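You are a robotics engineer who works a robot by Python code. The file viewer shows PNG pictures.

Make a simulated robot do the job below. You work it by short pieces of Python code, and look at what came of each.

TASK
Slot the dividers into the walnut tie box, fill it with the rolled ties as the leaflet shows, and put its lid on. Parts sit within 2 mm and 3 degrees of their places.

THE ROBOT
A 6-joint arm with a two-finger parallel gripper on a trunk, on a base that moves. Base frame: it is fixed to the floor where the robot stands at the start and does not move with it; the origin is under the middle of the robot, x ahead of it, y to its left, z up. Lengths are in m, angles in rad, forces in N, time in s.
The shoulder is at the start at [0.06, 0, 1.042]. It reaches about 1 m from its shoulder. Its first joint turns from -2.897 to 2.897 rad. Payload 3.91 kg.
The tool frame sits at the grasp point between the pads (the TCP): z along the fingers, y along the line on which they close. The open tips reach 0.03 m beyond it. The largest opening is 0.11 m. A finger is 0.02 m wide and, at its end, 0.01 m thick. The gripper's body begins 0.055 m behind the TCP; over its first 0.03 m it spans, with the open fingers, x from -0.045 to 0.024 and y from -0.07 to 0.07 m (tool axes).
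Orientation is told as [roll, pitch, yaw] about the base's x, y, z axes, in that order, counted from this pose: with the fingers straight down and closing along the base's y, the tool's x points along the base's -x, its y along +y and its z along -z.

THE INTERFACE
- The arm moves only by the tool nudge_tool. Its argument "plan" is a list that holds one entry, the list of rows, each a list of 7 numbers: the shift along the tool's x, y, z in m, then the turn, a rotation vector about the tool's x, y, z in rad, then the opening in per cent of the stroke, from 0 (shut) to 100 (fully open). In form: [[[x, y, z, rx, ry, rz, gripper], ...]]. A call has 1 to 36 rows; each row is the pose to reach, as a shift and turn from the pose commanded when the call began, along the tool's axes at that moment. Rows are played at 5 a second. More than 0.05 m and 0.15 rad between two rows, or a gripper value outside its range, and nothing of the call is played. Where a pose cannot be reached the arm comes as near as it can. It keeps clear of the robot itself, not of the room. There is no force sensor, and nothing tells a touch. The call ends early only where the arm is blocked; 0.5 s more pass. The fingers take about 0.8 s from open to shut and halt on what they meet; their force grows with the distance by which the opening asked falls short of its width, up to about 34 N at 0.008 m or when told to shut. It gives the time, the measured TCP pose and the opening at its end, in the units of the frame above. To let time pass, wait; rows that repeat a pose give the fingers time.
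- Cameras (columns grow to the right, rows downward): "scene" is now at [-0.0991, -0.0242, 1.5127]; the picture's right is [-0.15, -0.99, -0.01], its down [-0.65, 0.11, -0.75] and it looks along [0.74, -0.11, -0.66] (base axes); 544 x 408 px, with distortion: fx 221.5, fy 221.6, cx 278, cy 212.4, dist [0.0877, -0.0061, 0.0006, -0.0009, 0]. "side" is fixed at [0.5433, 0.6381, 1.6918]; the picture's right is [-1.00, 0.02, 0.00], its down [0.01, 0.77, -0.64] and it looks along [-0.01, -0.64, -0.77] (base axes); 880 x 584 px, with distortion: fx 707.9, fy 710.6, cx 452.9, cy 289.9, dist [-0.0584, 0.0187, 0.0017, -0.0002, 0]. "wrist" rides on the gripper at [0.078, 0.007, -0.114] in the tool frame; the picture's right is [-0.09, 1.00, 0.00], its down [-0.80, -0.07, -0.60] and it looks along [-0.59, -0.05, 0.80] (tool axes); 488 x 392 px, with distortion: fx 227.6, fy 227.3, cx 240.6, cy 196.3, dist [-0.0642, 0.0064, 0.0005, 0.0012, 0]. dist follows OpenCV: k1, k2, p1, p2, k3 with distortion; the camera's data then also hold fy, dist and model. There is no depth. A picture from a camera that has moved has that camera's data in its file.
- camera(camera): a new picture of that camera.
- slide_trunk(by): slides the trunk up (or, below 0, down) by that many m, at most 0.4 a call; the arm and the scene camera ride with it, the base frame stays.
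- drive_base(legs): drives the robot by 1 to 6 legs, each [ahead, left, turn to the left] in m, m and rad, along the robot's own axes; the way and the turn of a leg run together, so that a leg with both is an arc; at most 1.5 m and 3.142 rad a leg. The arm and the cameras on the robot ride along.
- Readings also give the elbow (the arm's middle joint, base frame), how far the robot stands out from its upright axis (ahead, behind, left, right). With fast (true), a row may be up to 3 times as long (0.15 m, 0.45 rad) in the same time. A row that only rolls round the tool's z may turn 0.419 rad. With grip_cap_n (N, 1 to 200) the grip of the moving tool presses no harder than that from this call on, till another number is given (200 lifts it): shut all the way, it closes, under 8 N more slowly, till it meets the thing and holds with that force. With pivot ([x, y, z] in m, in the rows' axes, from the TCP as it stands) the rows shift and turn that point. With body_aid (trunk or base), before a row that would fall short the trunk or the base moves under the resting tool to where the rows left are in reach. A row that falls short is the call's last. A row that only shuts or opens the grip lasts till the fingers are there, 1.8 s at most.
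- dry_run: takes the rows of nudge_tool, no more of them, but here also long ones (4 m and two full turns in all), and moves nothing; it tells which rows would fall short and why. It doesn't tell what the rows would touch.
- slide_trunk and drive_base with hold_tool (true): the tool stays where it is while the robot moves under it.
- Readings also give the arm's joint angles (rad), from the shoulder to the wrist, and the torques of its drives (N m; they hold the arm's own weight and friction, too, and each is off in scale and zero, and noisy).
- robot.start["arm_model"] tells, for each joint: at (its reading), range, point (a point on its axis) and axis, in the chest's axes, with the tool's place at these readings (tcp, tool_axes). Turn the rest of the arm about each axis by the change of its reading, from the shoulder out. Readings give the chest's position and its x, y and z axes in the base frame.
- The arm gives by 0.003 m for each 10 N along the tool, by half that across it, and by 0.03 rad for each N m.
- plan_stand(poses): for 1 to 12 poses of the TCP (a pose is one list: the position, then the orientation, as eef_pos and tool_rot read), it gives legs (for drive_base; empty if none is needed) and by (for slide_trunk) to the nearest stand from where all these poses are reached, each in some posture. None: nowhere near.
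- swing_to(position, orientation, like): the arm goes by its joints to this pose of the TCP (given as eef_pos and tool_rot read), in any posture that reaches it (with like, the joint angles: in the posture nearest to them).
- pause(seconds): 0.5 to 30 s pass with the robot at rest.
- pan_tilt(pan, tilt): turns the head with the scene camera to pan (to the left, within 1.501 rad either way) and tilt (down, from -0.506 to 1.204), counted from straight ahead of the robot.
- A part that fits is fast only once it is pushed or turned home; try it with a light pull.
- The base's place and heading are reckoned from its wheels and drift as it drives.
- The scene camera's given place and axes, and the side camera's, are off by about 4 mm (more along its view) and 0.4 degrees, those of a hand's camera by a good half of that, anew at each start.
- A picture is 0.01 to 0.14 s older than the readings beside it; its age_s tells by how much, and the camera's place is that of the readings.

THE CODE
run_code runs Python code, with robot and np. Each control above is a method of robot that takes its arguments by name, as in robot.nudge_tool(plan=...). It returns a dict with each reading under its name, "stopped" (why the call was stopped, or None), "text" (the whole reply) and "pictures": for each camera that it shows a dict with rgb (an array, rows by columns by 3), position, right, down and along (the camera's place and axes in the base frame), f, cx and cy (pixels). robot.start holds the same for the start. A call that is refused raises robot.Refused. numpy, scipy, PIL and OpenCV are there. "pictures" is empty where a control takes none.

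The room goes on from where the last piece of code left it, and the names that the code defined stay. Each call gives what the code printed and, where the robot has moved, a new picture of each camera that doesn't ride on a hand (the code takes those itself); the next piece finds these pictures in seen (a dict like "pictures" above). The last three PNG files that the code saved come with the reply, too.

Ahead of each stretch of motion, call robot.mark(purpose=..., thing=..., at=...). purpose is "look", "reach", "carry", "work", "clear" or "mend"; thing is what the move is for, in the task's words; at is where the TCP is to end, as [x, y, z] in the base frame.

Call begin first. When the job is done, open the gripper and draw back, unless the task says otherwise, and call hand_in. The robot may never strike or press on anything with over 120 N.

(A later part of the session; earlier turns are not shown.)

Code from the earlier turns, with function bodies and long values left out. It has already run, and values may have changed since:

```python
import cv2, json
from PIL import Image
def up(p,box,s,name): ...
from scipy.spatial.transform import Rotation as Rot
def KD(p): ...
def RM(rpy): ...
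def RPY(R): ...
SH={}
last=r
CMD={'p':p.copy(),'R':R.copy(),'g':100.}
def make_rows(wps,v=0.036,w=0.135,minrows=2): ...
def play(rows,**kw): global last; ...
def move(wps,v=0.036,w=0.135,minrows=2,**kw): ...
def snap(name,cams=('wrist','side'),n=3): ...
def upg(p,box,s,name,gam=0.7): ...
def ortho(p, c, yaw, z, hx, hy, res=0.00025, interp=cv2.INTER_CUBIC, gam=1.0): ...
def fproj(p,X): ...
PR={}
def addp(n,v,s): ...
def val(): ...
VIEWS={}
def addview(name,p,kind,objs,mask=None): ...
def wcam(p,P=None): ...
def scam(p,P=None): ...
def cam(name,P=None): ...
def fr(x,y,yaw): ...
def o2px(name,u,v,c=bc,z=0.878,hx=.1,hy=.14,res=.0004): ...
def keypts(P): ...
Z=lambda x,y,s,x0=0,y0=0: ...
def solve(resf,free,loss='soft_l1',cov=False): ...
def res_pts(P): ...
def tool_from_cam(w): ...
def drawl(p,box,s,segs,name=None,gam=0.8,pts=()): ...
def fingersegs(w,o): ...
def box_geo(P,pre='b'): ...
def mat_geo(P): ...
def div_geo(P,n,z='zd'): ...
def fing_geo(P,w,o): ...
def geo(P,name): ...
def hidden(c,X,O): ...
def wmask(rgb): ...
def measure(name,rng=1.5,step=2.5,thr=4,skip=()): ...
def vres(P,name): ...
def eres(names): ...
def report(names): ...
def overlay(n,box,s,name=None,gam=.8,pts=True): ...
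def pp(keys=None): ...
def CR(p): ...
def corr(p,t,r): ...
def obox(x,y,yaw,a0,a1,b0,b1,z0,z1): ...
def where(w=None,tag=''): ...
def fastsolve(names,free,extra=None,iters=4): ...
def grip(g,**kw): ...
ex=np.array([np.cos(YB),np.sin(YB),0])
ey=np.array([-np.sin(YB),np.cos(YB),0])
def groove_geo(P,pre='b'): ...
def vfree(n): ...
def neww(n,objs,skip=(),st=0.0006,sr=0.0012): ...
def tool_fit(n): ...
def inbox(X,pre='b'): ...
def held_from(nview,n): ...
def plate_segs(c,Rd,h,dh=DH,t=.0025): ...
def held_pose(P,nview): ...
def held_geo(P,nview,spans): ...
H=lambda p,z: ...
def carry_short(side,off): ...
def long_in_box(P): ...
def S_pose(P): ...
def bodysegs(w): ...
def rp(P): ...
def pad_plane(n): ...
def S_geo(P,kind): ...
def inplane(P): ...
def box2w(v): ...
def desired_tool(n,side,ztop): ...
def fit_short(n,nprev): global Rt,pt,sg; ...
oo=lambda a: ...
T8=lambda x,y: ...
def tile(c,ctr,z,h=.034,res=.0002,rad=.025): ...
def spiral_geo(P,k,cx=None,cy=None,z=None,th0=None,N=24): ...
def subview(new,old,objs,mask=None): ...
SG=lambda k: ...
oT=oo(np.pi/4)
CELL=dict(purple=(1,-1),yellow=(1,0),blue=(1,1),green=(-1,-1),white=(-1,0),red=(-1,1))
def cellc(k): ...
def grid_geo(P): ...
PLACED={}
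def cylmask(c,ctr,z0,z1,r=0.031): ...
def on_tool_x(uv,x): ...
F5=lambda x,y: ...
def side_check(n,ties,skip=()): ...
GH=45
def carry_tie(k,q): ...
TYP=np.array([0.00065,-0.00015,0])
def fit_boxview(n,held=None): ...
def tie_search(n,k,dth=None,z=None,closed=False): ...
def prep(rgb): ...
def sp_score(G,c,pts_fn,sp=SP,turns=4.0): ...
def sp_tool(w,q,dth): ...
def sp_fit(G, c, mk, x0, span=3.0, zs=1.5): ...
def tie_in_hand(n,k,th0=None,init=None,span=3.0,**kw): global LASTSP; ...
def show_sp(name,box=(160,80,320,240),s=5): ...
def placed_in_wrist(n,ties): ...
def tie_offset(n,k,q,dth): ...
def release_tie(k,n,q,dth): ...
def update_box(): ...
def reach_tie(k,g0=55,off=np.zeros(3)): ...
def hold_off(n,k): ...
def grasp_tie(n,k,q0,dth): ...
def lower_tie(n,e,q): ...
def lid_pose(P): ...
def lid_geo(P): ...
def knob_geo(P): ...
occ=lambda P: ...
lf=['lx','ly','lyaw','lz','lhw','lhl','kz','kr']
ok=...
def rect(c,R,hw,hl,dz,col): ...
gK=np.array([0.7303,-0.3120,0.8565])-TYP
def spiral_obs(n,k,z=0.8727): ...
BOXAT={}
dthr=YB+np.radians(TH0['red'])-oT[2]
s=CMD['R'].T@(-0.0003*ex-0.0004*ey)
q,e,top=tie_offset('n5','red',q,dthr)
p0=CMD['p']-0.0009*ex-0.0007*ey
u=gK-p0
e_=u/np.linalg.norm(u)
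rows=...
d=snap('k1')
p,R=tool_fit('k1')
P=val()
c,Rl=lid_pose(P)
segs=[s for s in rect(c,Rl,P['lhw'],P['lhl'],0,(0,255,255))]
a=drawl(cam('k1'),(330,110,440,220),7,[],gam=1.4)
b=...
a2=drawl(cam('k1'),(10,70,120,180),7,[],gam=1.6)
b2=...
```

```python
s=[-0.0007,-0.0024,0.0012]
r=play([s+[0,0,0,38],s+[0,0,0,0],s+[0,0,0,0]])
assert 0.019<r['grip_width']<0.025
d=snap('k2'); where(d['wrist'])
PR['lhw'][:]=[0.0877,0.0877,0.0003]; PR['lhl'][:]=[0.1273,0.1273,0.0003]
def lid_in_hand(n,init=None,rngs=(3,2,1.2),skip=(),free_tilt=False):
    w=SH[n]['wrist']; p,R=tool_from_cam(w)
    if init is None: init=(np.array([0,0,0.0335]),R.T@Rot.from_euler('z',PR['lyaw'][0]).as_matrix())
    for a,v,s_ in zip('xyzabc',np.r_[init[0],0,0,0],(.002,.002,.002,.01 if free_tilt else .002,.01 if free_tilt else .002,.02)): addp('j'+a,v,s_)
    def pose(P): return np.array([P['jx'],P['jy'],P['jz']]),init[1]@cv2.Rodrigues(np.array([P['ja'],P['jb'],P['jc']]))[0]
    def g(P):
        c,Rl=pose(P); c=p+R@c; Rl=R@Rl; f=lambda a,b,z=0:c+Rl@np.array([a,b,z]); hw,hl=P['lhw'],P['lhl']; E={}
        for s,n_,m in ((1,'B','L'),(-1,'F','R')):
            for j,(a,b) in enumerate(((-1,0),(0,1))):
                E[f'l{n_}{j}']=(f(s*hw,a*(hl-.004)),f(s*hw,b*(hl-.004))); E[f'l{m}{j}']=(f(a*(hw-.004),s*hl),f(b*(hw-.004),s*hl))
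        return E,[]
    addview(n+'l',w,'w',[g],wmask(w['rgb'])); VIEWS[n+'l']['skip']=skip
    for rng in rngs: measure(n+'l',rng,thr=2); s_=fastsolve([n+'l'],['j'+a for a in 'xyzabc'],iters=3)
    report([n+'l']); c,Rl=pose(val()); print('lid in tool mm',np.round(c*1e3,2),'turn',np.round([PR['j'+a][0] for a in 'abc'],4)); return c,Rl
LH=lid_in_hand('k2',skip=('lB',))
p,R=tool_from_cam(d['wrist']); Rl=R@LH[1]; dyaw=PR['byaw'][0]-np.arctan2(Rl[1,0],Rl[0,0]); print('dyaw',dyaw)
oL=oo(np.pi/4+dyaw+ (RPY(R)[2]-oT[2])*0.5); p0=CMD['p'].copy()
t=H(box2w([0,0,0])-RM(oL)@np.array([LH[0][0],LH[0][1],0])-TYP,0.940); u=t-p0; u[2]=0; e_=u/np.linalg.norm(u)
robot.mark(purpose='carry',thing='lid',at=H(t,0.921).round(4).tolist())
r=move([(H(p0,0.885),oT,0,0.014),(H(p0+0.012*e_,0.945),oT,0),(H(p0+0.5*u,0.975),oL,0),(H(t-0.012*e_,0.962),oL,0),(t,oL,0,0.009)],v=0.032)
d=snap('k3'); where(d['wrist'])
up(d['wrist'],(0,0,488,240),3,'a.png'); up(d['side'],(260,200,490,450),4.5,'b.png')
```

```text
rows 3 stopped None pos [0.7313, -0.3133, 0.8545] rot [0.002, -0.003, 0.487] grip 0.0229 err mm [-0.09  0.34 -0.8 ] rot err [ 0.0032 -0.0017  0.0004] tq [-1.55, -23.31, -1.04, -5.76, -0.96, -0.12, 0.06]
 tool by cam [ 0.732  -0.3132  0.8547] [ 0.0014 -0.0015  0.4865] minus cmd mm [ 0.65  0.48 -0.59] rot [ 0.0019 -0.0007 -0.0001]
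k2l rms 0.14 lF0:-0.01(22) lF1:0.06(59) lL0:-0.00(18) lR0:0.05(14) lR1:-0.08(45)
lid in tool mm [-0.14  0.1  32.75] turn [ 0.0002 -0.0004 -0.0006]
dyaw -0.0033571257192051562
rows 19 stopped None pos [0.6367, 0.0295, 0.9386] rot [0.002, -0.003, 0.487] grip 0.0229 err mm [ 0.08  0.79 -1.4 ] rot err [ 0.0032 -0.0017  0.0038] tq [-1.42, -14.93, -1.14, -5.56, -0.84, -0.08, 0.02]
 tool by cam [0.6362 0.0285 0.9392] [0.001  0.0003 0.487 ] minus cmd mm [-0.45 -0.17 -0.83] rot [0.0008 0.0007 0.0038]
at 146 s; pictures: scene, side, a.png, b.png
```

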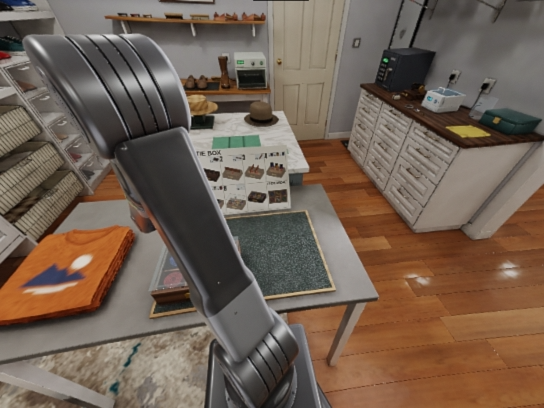

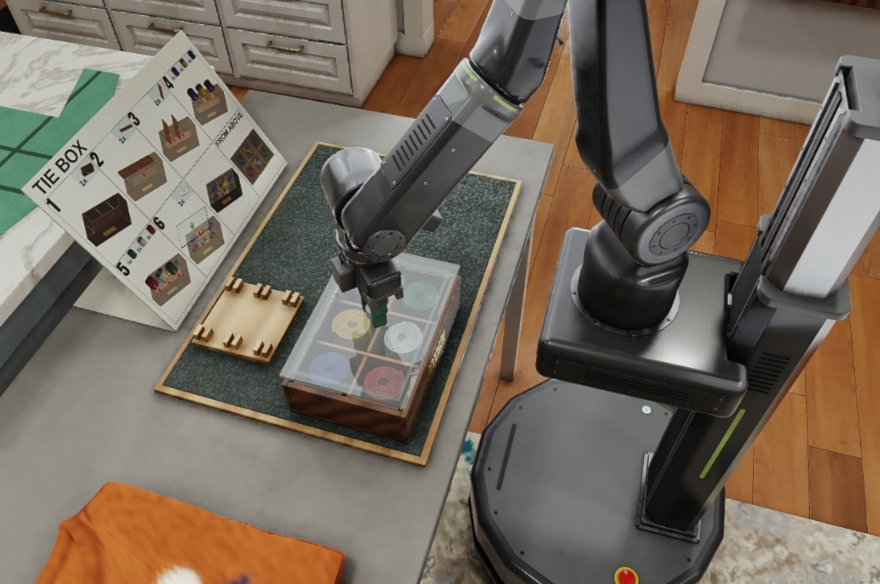

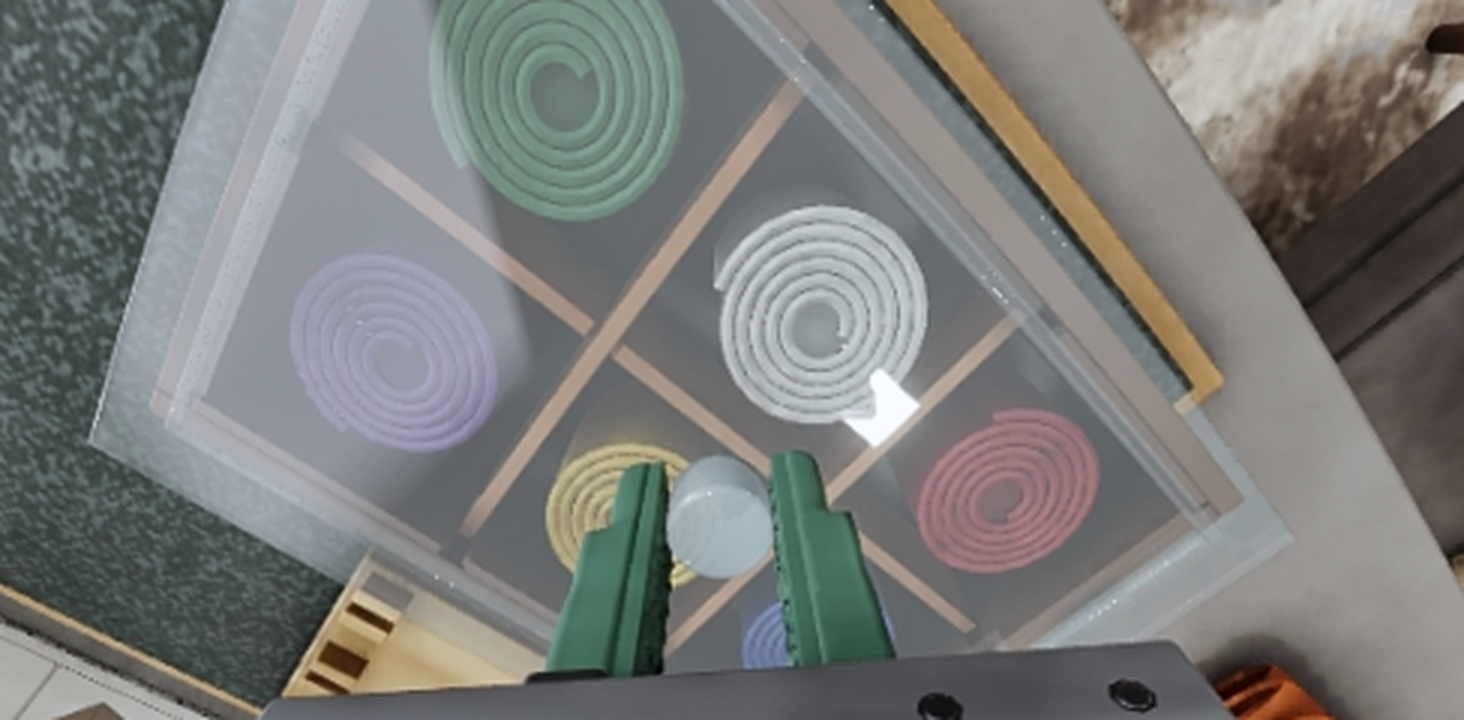

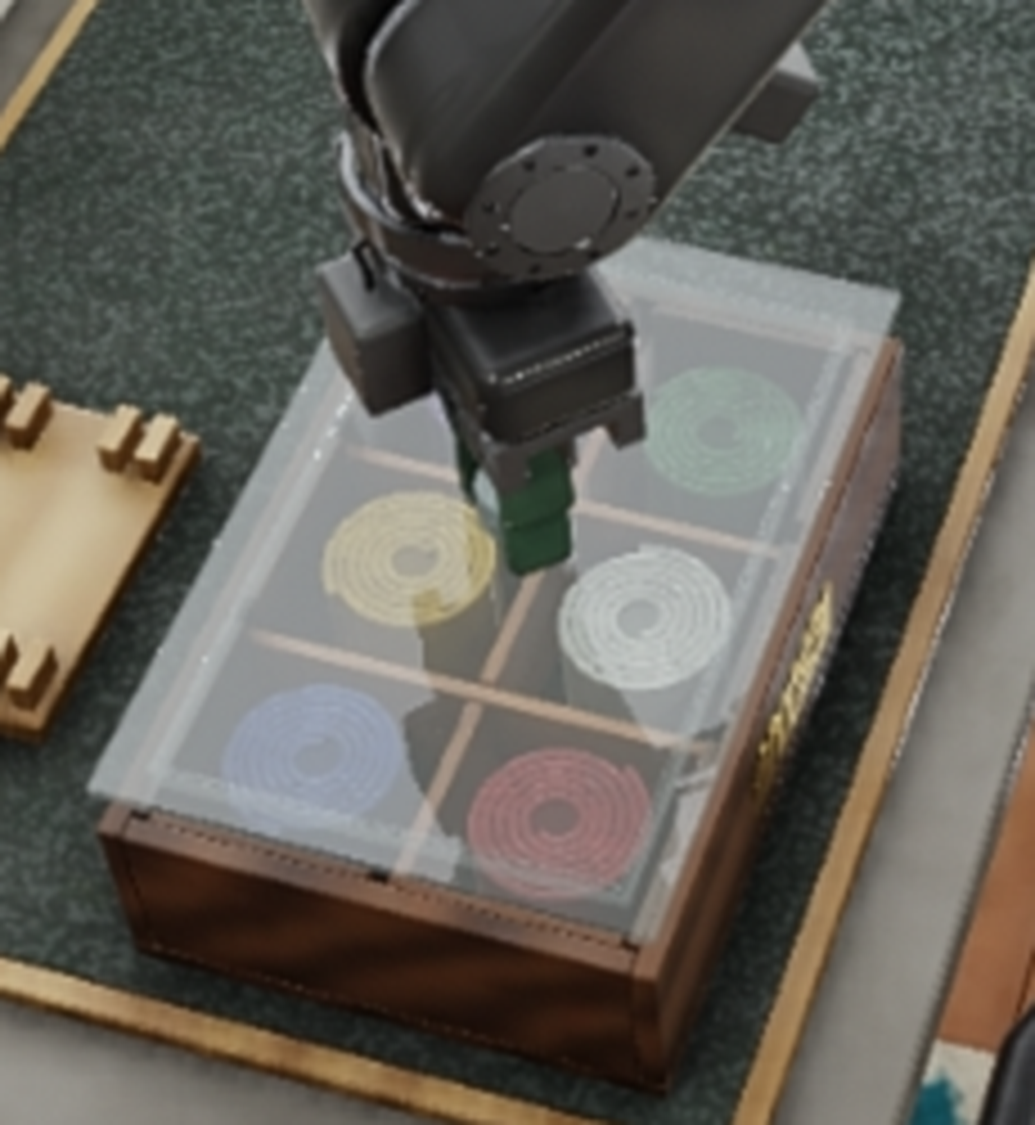

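```python
LH3=lid_in_hand('k3',init=LH)
w=SH['k3']['wrist']; p0,R0=tool_from_cam(w)
p,R=fit_boxview('k3')
for nm,(pp,RR) in (('cam',(p0,R0)),('fit',(p,R))):
    c=pp+RR@LH3[0]; Rl=RR@LH3[1]
    print(nm,'tool',np.round(pp,4),'lid in box mm',np.round(inbox(c)*1e3,2),'yaw diff',np.round(np.arctan2(Rl[1,0],Rl[0,0])-PR['byaw'][0],4),'tilt',np.round(Rl[:2,2],4))
overlay('k3',(0,0,488,392),2,'a.png')
overlay('k3l',(0,0,488,392),2,'b.png')
print(SH['k3']['r'].keys())
```

```text
k3l rms 0.33 lB0:-0.12(58) lF0:0.07(22) lF1:0.07(59) lL0:-0.09(18) lR0:0.04(14) lR1:0.02(46)
lid in tool mm [-0.18  0.24 32.73] turn [-0.0018 -0.0016 -0.0009]
k3 view corr [0.0004, 0.0007, 0.0002, 0.0015, -0.0023, 0.001] rms 0.27 700
cam tool [0.6362 0.0285 0.9392] lid in box mm [ -1.14  -0.2  906.44] yaw diff 0.0029 tilt [0.     0.0032]
fit tool [0.6366 0.0289 0.9393] lid in box mm [ -0.85   0.15 906.53] yaw diff 0.0007 tilt [0.0009 0.005 ]
dict_keys(['stopped', 'text', 'clock', 'eef_pos', 'tool_rot', 'grip_width', 'joint angles', 'joint torques', 'elbow', "joints allow a turn about the tool's z of", 'trunk travel left (down, up)', 'robot x, y, heading', 'stands out', 'chest position', 'chest axes', 'head pan, tilt'])
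at 146 s; pictures: a.png, b.png
```

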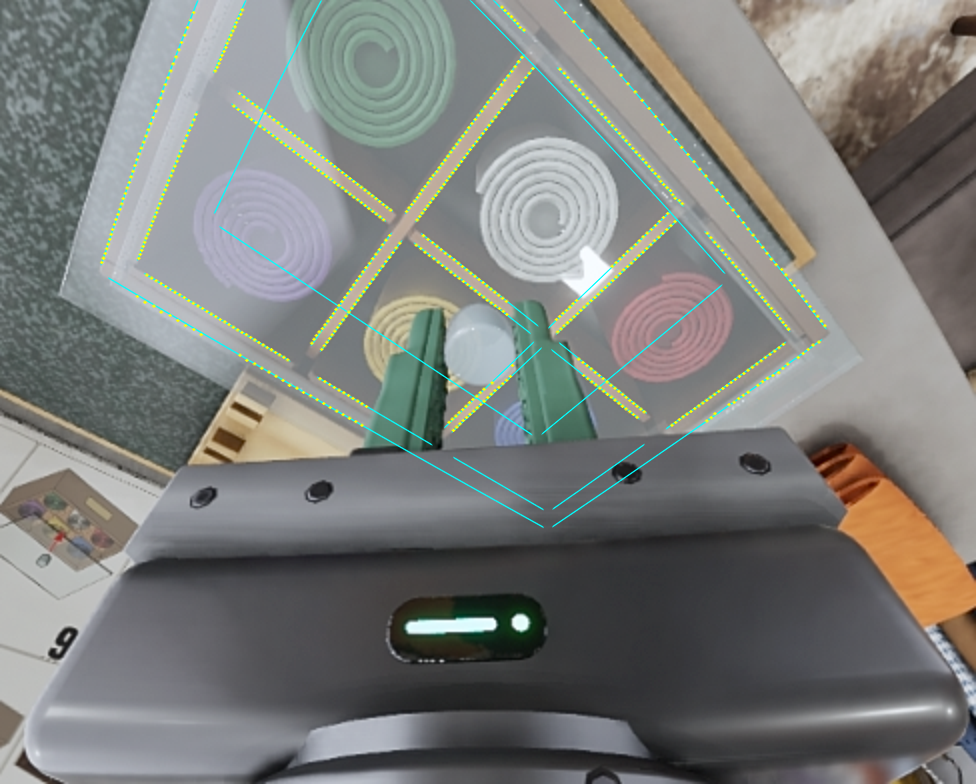

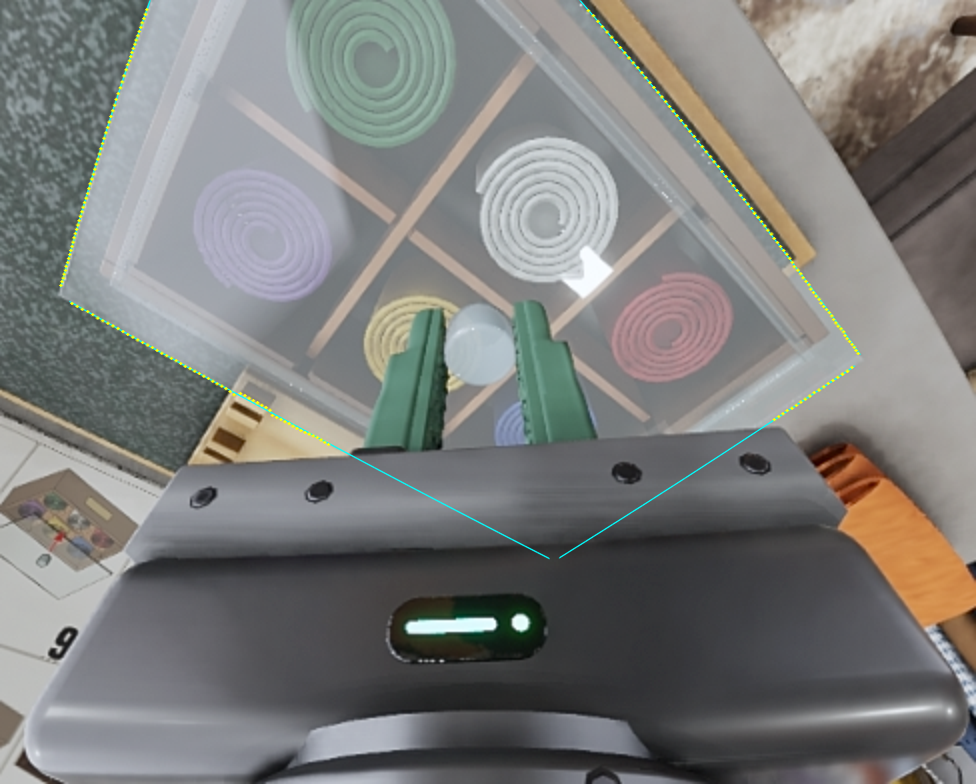

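```python
print(last['joint torques'])
tgt=CMD['p'].copy(); tgt[:2]+=0.0003*np.array([np.cos(PR['byaw'][0]),np.sin(PR['byaw'][0])])
oNow=RPY(CMD['R'])
robot.mark(purpose='carry',thing='lid',at=[float(tgt[0]),float(tgt[1]),0.921])
r=move([(H(tgt,0.9215),oNow,0)],v=0.004)
print(last['eef_pos'],last['tool_rot'],last['joint torques'],last['grip_width'])
snap('k4'); where(SH['k4']['wrist'])
LH4=lid_in_hand('k4',init=LH3,free_tilt=True)
w=SH['k4']['wrist']; p0,R0=tool_from_cam(w)
p,R=fit_boxview('k4')
for nm,(pp,RR) in (('cam',(p0,R0)),('fit',(p,R))):
    c=pp+RR@LH4[0]; Rl=RR@LH4[1]
    print(nm,'tool',np.round(pp,4),'lid in box mm',np.round(inbox(c)*1e3,2),'yaw diff',np.round(np.arctan2(Rl[1,0],Rl[0,0])-PR['byaw'][0],4),'tilt',np.round(Rl[:2,2],4))
overlay('k4l',(0,0,488,392),2,'a.png')
```

```text
[-1.42, -14.93, -1.14, -5.56, -0.84, -0.08, 0.02]
rows 6 stopped None pos [0.6375, 0.029, 0.9208] rot [0.002, -0.003, 0.487] grip 0.0229 err mm [ 0.59  0.38 -0.7 ] rot err [ 0.0037 -0.0025  0.4908] tq [-0.84, -15.5, -0.91, -5.55, -0.84, 0.07, 0.02]
[0.6375, 0.029, 0.9208] [0.002, -0.003, 0.487] [-0.84, -15.5, -0.91, -5.55, -0.84, 0.07, 0.02] 0.0229
 tool by cam [0.6374 0.0284 0.9203] [-0.0006 -0.0009 -0.0003] minus cmd mm [ 0.48 -0.25 -1.21] rot [ 0.0006 -0.0021  0.0035]
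k4l rms 0.29 lB0:0.03(46) lF0:0.02(22) lF1:-0.00(57) lL0:-0.00(18) lR0:0.01(14) lR1:-0.02(46)
lid in tool mm [-0.24  0.3  32.7 ] turn [-0.0006 -0.0001 -0.0002]
k4 view corr [0.0011, 0.0011, -0.0005, 0.0025, -0.0024, 0.0006] rms 0.38 655
cam tool [0.6374 0.0284 0.9203] lid in box mm [  0.13   0.09 887.6 ] yaw diff 0.0023 tilt [-0.0017  0.0042]
fit tool [0.6374 0.0292 0.9211] lid in box mm [ -0.15   0.8  888.42] yaw diff 0.0005 tilt [-0.      0.0067]
at 147 s; pictures: scene, side, a.png
```

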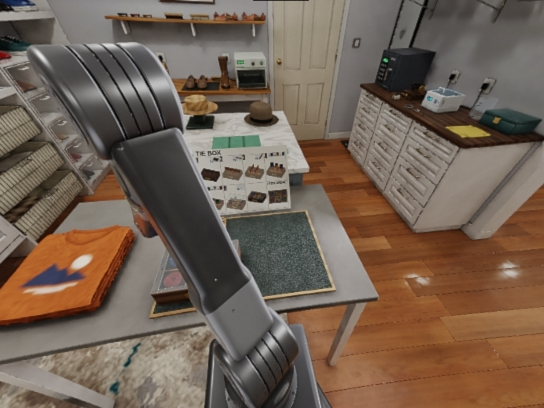

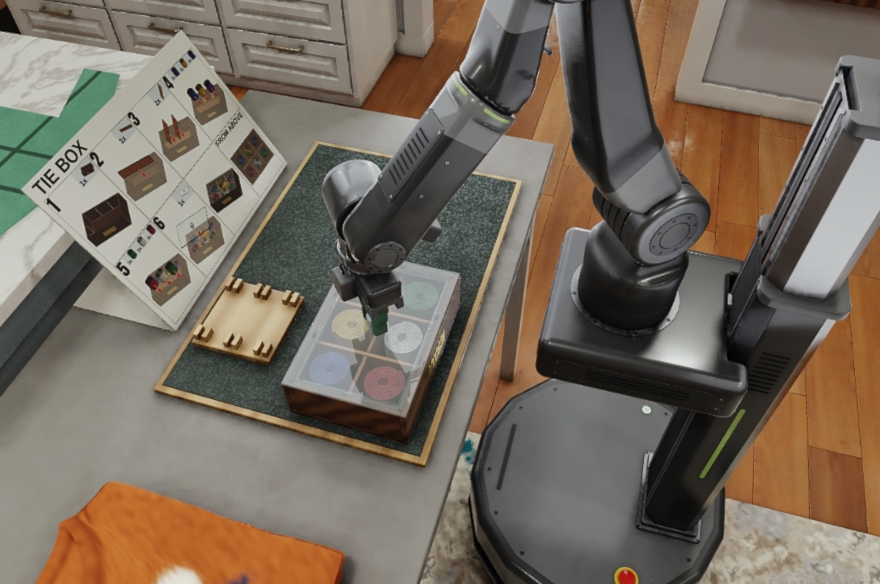

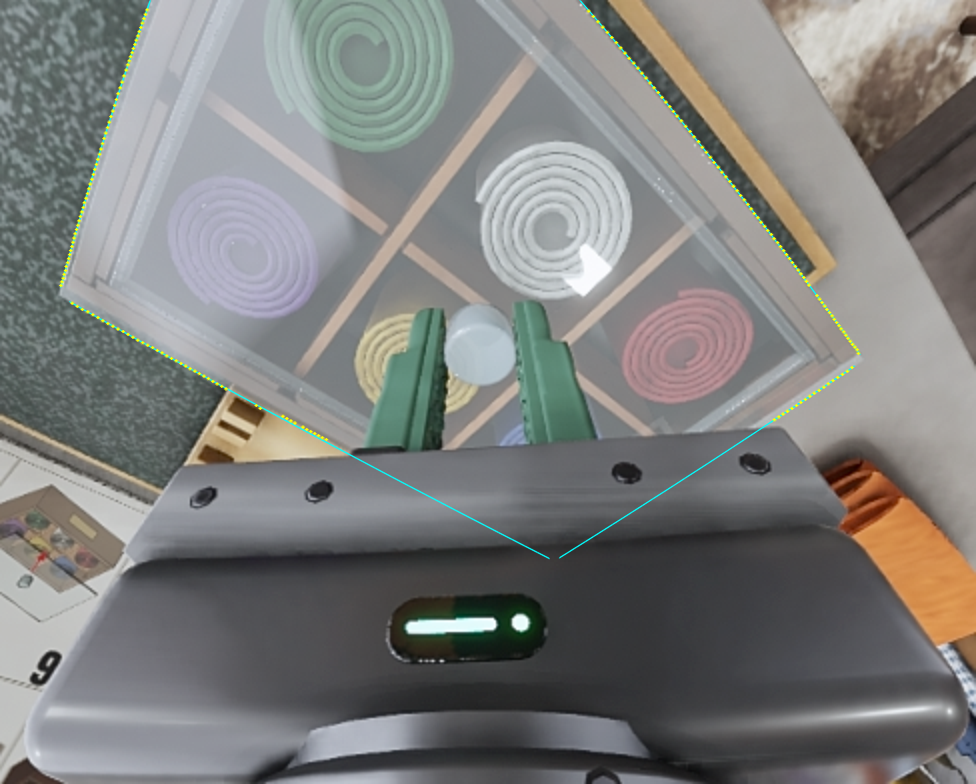

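```python
robot.mark(purpose='work',thing='lid',at=[float(tgt[0]),float(tgt[1]),0.920])
r=move([(H(tgt,0.9145),oNow,0)],v=0.003)
snap('k5'); where(SH['k5']['wrist'])
LH5=lid_in_hand('k5',init=LH4,free_tilt=True)
w=SH['k5']['wrist']; p0,R0=tool_from_cam(w)
p,R=fit_boxview('k5')
for nm,(pp,RR) in (('cam',(p0,R0)),('fit',(p,R))):
    c=pp+RR@LH5[0]; Rl=RR@LH5[1]
    print(nm,'tool',np.round(pp,4),'lid in box mm',np.round(inbox(c)*1e3,2),'yaw diff',np.round(np.arctan2(Rl[1,0],Rl[0,0])-PR['byaw'][0],4),'tilt',np.round(Rl[:2,2],4))
overlay('k5l',(0,0,488,392),2,'a.png')
up(SH['k5']['side'],(260,240,480,460),4,'b.png')
```

```text
rows 4 stopped None pos [0.6371, 0.0288, 0.9203] rot [0.0, -0.003, 0.485] grip 0.0229 err mm [0.19 0.18 5.8 ] rot err [ 0.0018 -0.0029  0.4888] tq [-1.4, -8.78, -0.91, -3.38, -0.38, -0.65, 0.29]
 tool by cam [0.6379 0.0286 0.9198] [ 0.0014 -0.0023 -0.0002] minus cmd mm [ 0.99 -0.07  5.32] rot [ 0.0018 -0.0003  0.0036]
k5l rms 0.21 lB0:-0.05(54) lF0:0.04(22) lF1:-0.02(57) lL0:-0.01(20) lR0:-0.01(14) lR1:0.01(46)
lid in tool mm [ 0.12  0.54 34.27] turn [-0.0111 -0.006   0.0025]
k5 view corr [0.0006, 0.0003, -0.0017, 0.0016, 0.0006, 0.0009] rms 0.27 632
cam tool [0.6379 0.0286 0.9198] lid in box mm [  0.13   0.36 885.55] yaw diff 0.0048 tilt [-0.0042  0.0158]
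fit tool [0.6368 0.0289 0.9212] lid in box mm [ -1.1    0.3  886.94] yaw diff 0.0044 tilt [-0.0024  0.0155]
at 148 s; pictures: scene, side, a.png, b.png
```

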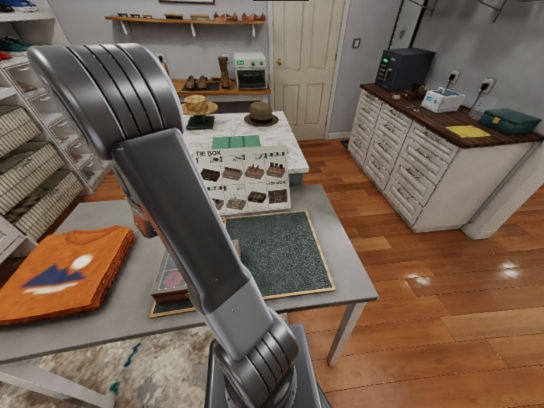

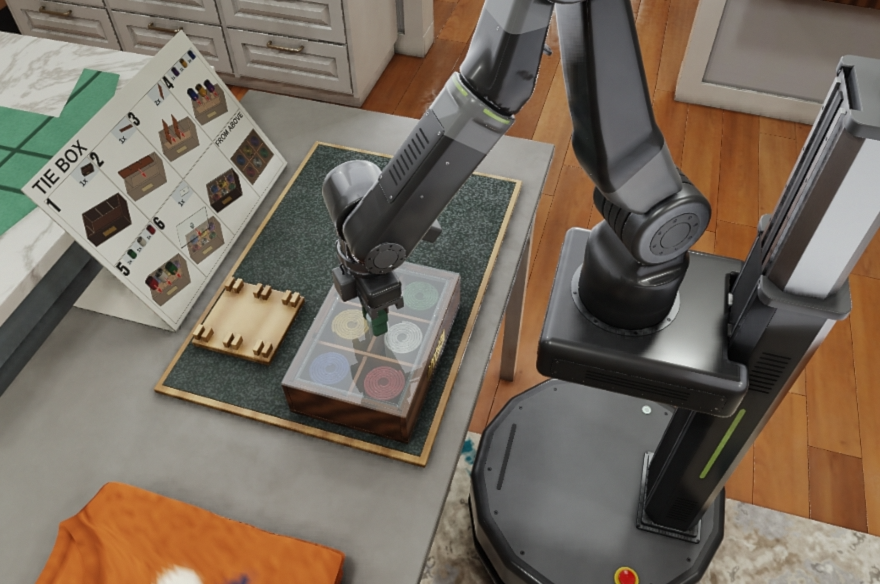

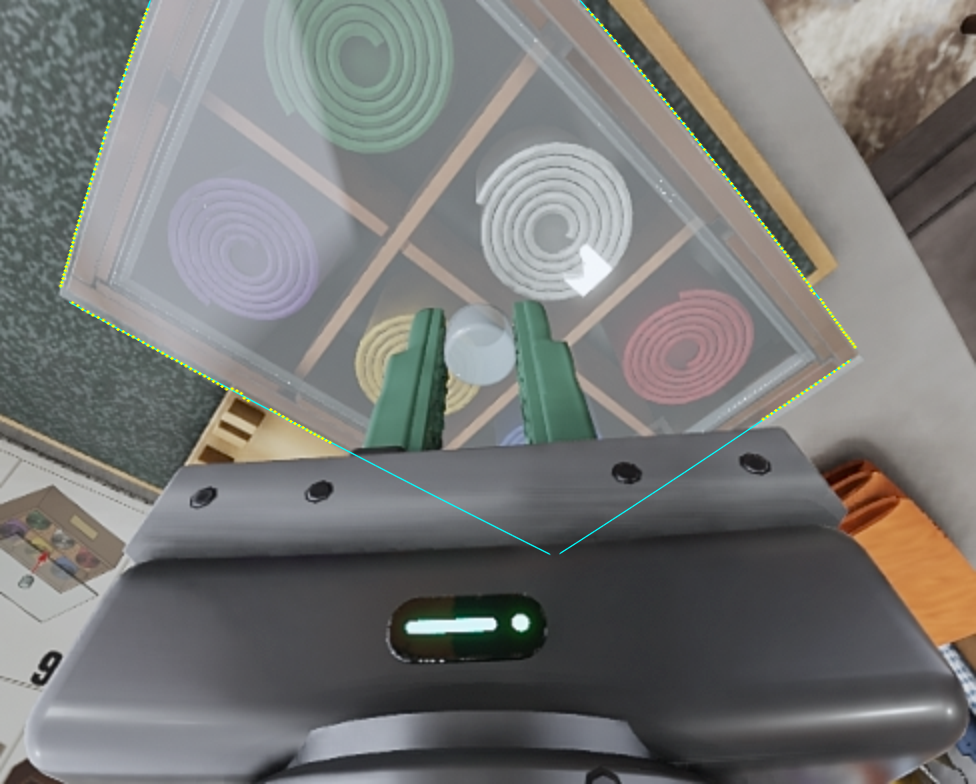

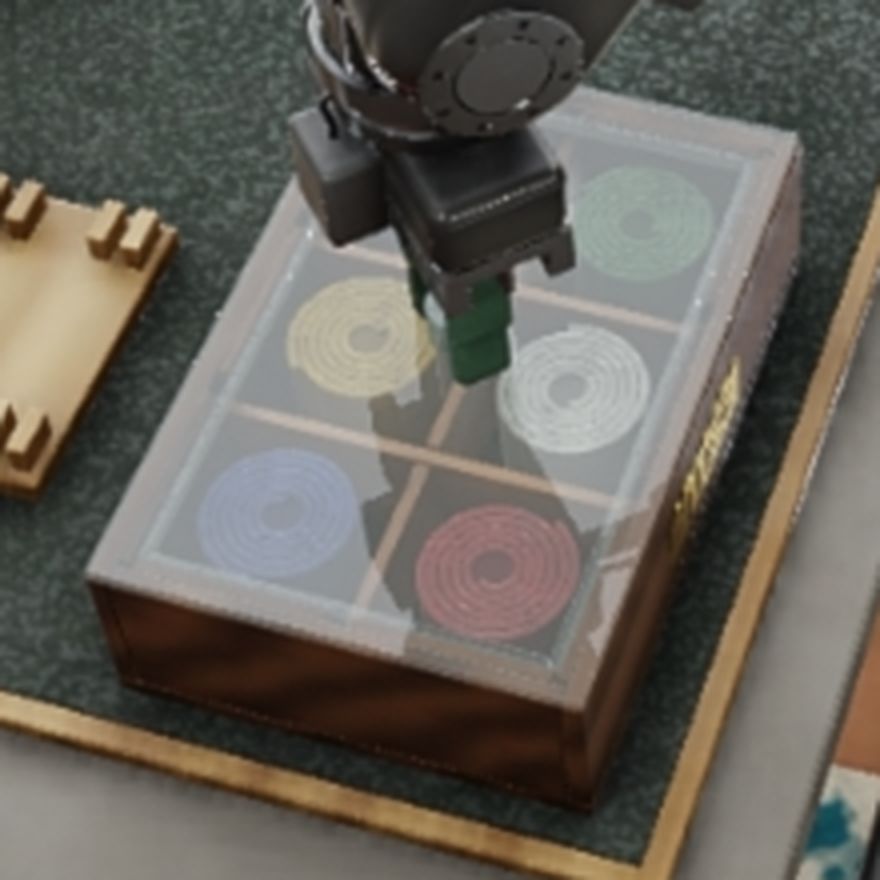

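```python
w=SH['k5']['wrist']; p0,R0=tool_from_cam(w); p,R=tool_fit('k5')
c=p+R@LH4[0]; Rl=R@LH4[1]
print('lid in box mm',np.round(inbox(c)*1e3,2),'yaw diff',np.round(np.arctan2(Rl[1,0],Rl[0,0])-PR['byaw'][0],4),'tilt',np.round(Rl[:2,2],4))
from PIL import Image
def pair(box,s,name):
    ims=[Image.fromarray(SH[n]['wrist']['rgb']).crop(box).resize(((box[2]-box[0])*s,(box[3]-box[1])*s),Image.BICUBIC) for n in ('k4','k5')]
    im=Image.new('RGB',(ims[0].width*2+6,ims[0].height)); im.paste(ims[0],(0,0)); im.paste(ims[1],(ims[0].width+6,0)); im.save(name)
pair((15,60,115,200),6,'a.png'); pair((350,90,450,230),6,'b.png')
```

```text
lid in box mm [ -0.67   0.38 888.51] yaw diff 0.0018 tilt [0.0001 0.0031]
at 148 s; pictures: a.png, b.png
```

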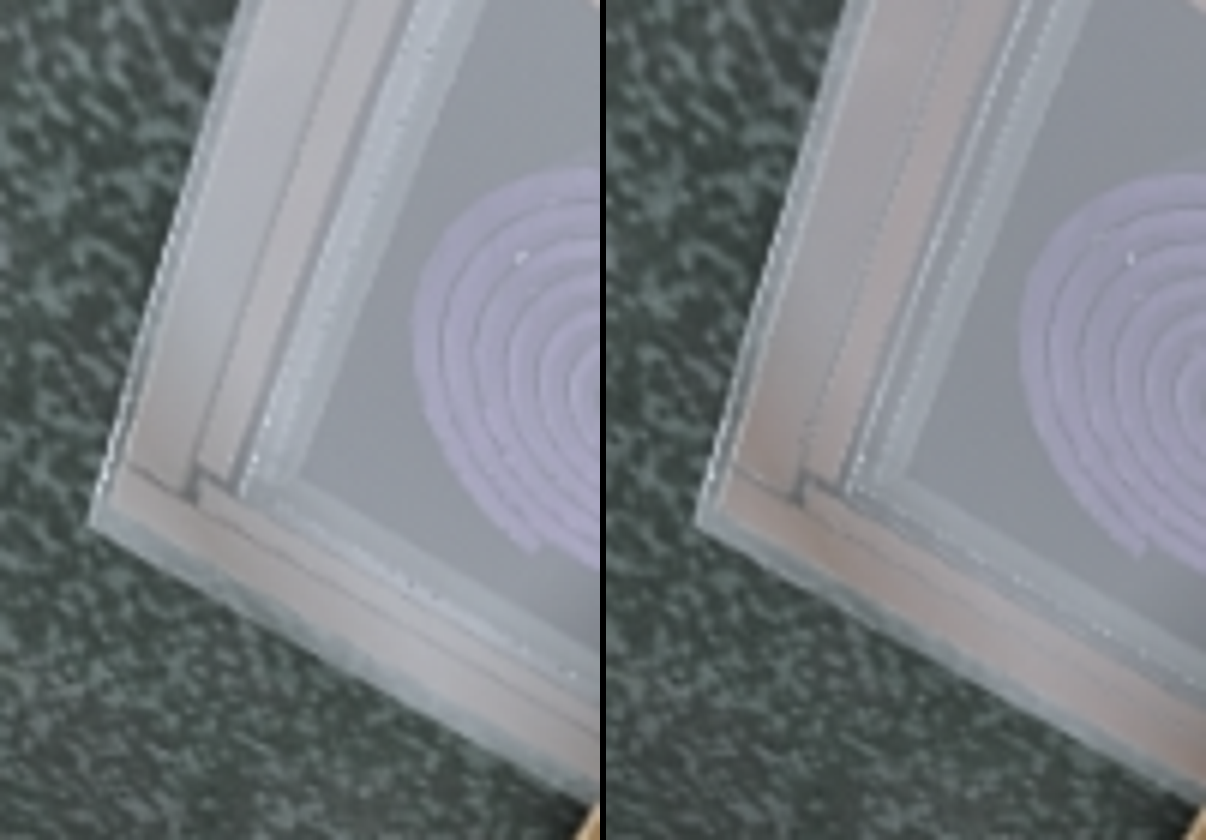

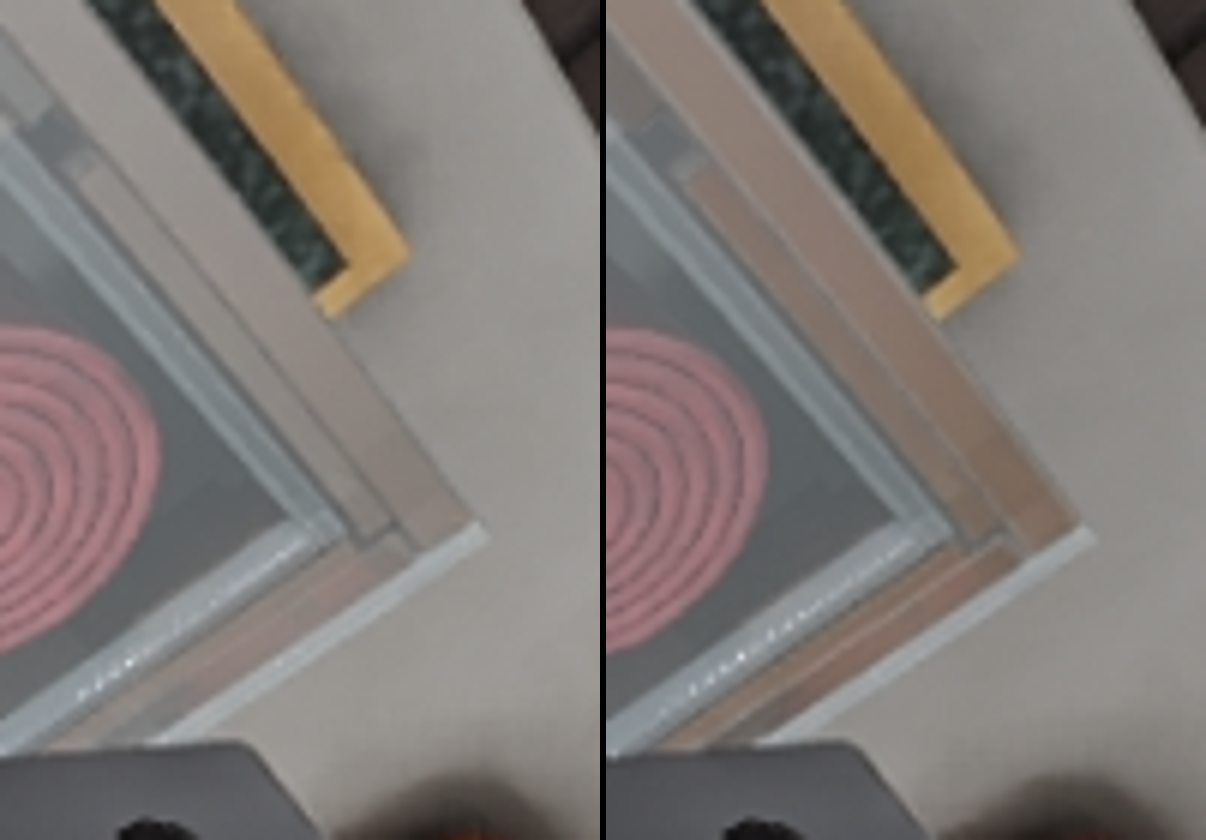

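```python
end=np.array([0.625,0.025,1.06])
robot.mark(purpose='clear',thing='lid',at=[float(v) for v in end])
rows=make_rows([(H(tgt,0.9203),oNow,0)],0.004,0.135,2)
r=play(rows)
grip(50)
print(last['grip_width'])
assert last['grip_width']>0.04
r=move([(H(tgt,0.96),oNow,65,0.02),(end,oNow,100,0.036)])
snap('fin',cams=('wrist','side','scene'))
up(SH['fin']['side'],(260,240,480,460),4,'b.png')
up(SH['fin']['wrist'],(0,0,488,392),2,'a.png')
```

```text
rows 3 stopped None pos [0.6376, 0.0286, 0.9203] rot [0.0, -0.003, 0.485] grip 0.0229 err mm [ 0.69 -0.02  0.  ] rot err [ 0.0018 -0.0029  0.4888] tq [-1.35, -15.31, -0.92, -4.79, -0.99, -0.16, 0.07]
rows 1 stopped None pos [0.6367, 0.0292, 0.9205] rot [0.0, 0.0, 0.487] grip 0.055 err mm [-0.21  0.58  0.2 ] rot err [ 0.0011 -0.      0.4908] tq [-0.98, -14.63, -0.82, -4.76, -0.64, 0.05, 0.01]
0.055
rows 6 stopped None pos [0.6235, 0.0269, 1.0598] rot [0.0, -0.002, 0.487] grip 0.1098 err mm [-1.5  1.9 -0.2] rot err [ 0.0015 -0.002   0.4908] tq [-0.9, -10.28, -1.41, -7.83, -0.85, 0.03, 0.0]
at 152 s; pictures: scene, side, b.png, a.png
```

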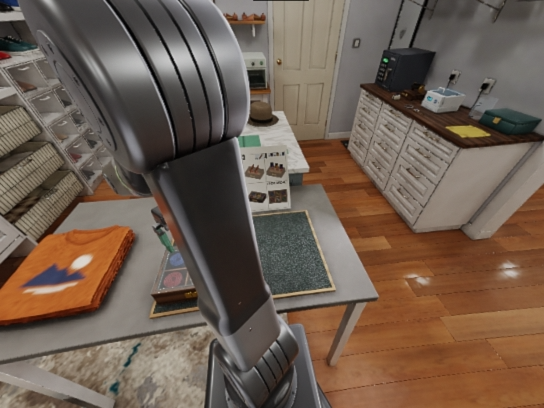

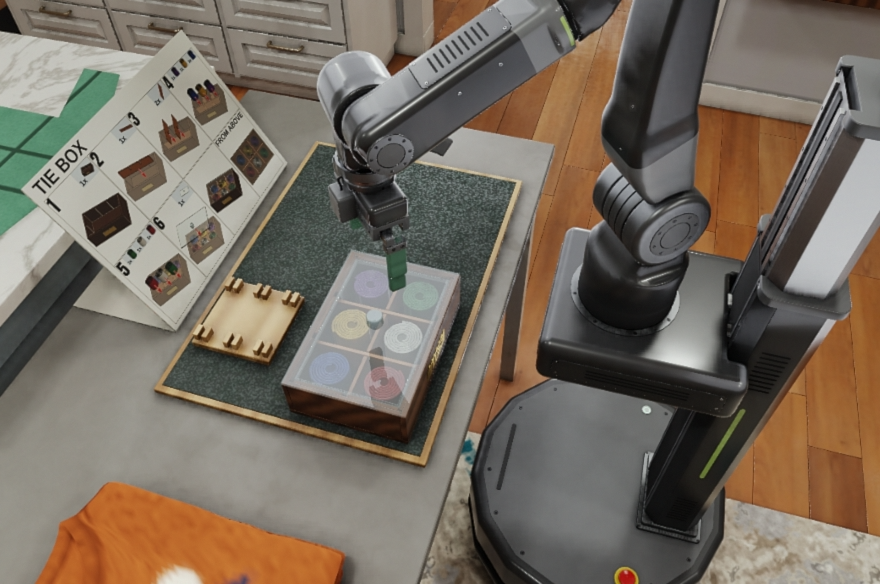

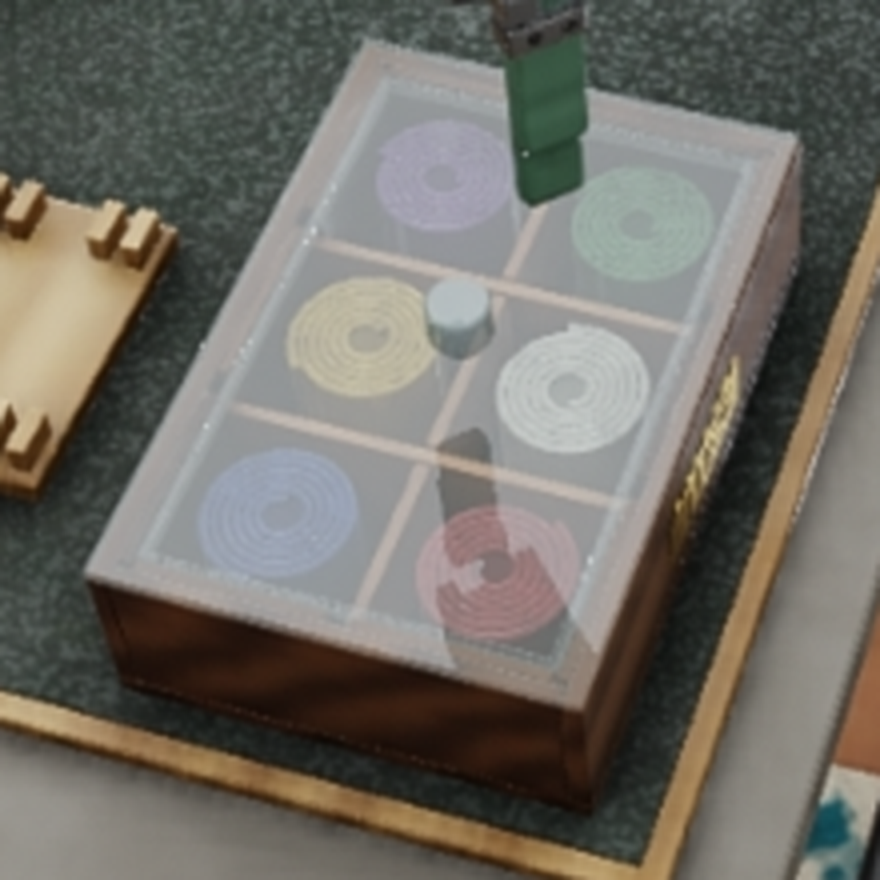

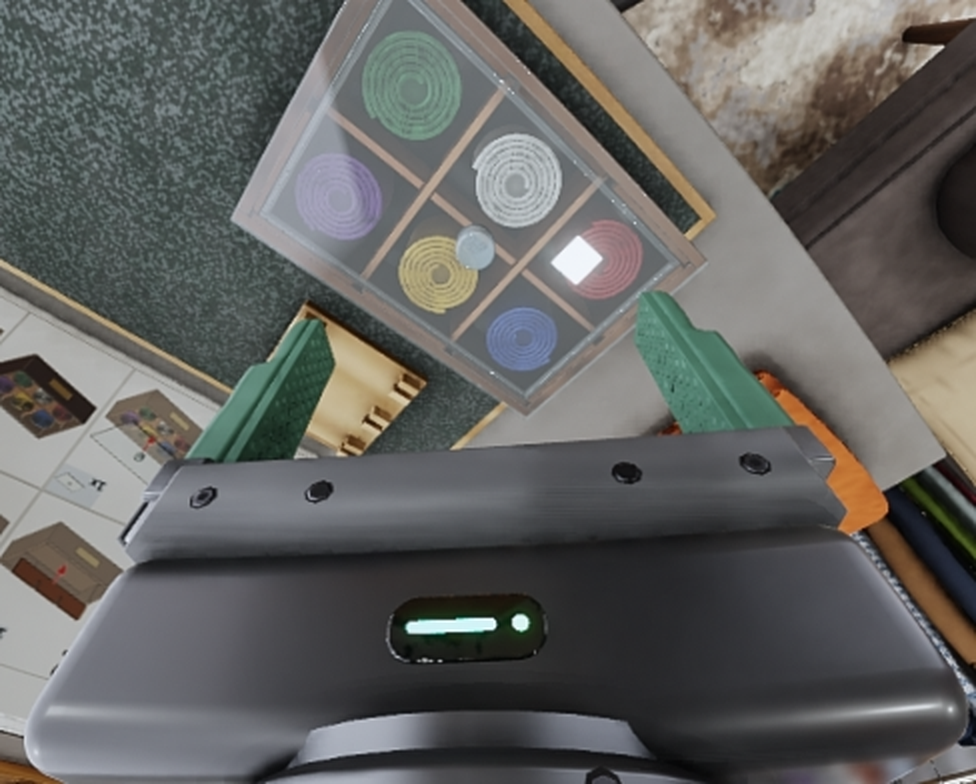

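```python
up(SH['fin']['side'],(150,90,300,270),6,'a.png')
a=SH['k5']['side']['rgb'].astype(np.float32).mean(2); b=SH['fin']['side']['rgb'].astype(np.float32).mean(2)
for nm,(x0,y0,x1,y1) in dict(cornerBL=(274,368,304,398),cornerFR=(440,258,468,286),cornerFL=(392,406,420,430)).items():
    M=np.eye(2,3,dtype=np.float32)
    _,M=cv2.findTransformECC(a[y0:y1,x0:x1],b[y0:y1,x0:x1],M,cv2.MOTION_TRANSLATION,(3,100,1e-6),None,1); print(nm,np.round(M[:,2],2),'px')
p,R=fit_boxview('fin')
c=box2w([0,0,0]); Rb=Rot.from_euler('z',PR['byaw'][0]).as_matrix()
overlay('fin',(100,0,380,220),4,'b.png',pts=False)
try: placed_in_wrist('fin',list(PLACED))
except Exception as e: print('err',e)
```

```text
cornerBL [-0.25  0.06] px
cornerFR [-0.06  0.11] px
cornerFL [-0.15  0.02] px
fin view corr [0.001, -0.0003, -0.0011, 0.0, -0.0002, 0.0007] rms 0.48 537
  placed yellow off cell centre mm [-0.37 -0.07] z 872.6 score 0.064
  placed purple off cell centre mm [-0.29 -1.1 ] z 872.7 score 0.030
  placed blue off cell centre mm [-0.12  1.01] z 872.7 score 0.022
  placed green off cell centre mm [-0.39 -0.16] z 872.5 score 0.075
  placed white off cell centre mm [-0.19  0.62] z 872.5 score 0.095
  placed red off cell centre mm [-0.45  0.67] z 872.7 score 0.027
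at 152 s; pictures: a.png, b.png
```

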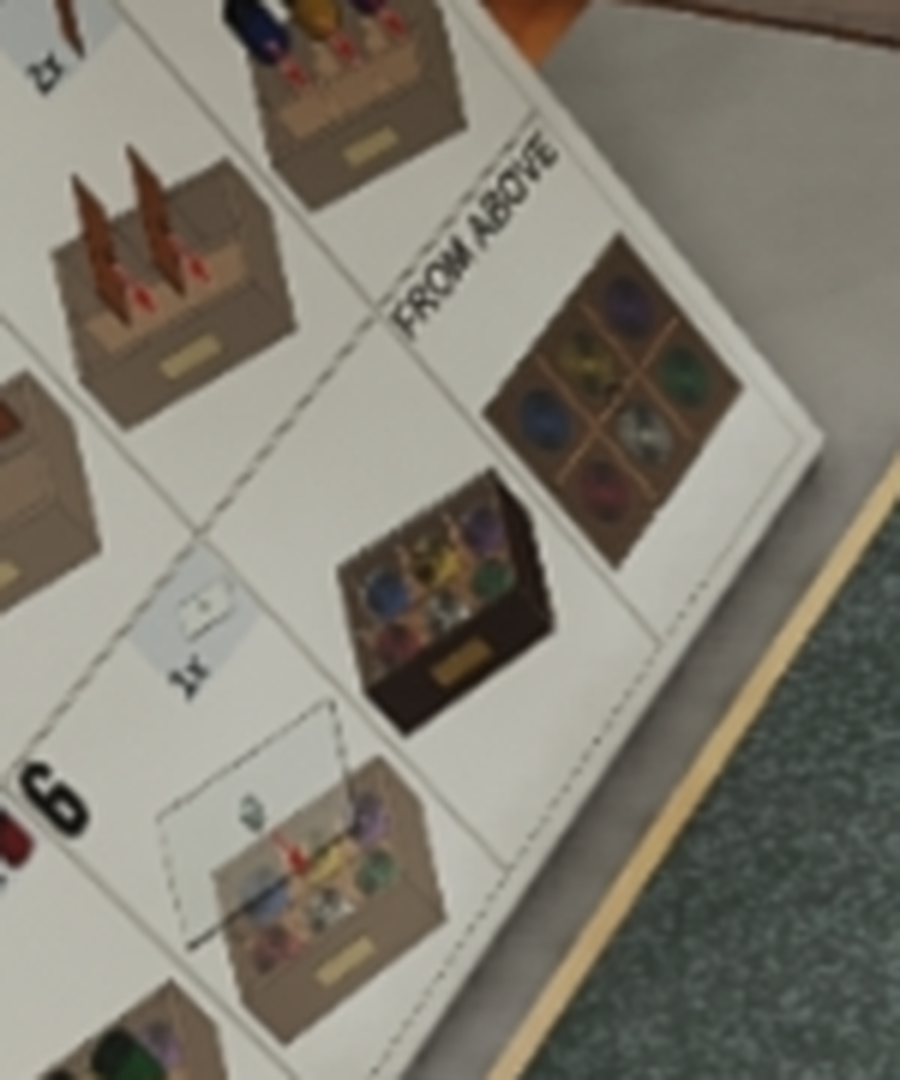

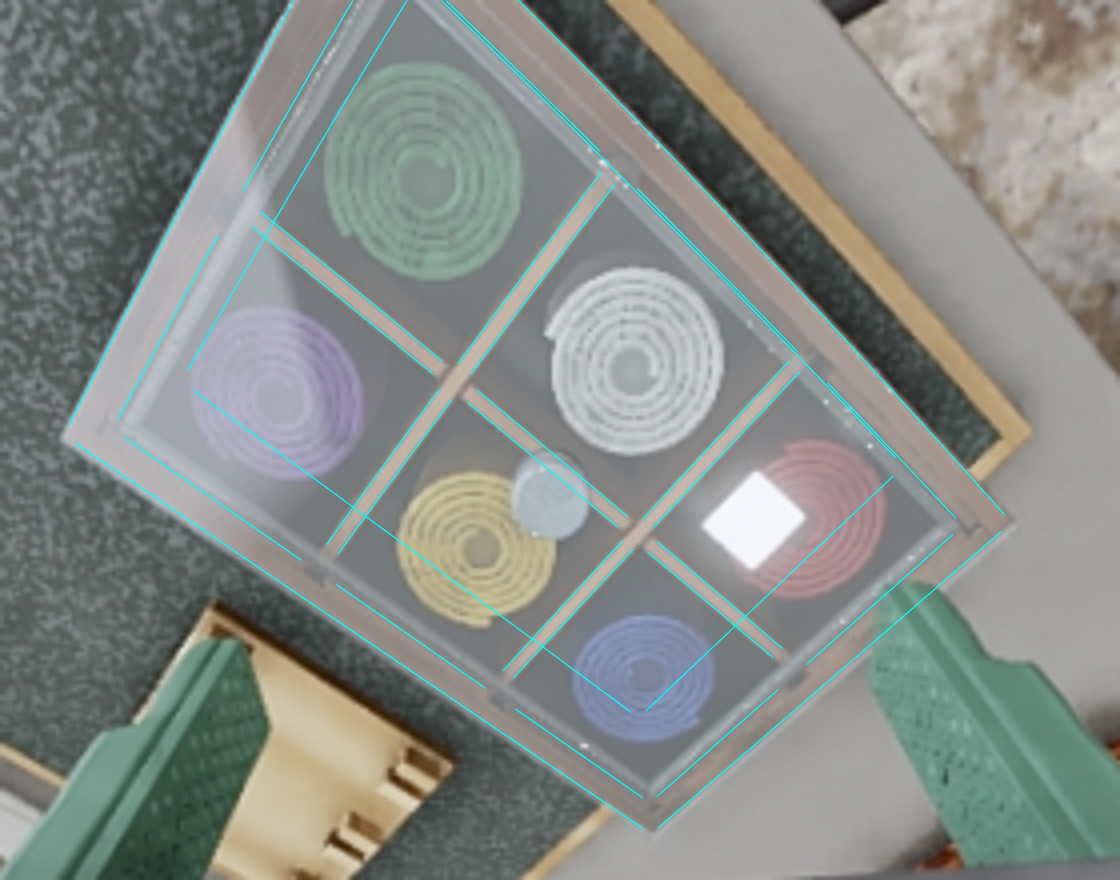

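Request:
hand_in()

```text
Handed in.
```

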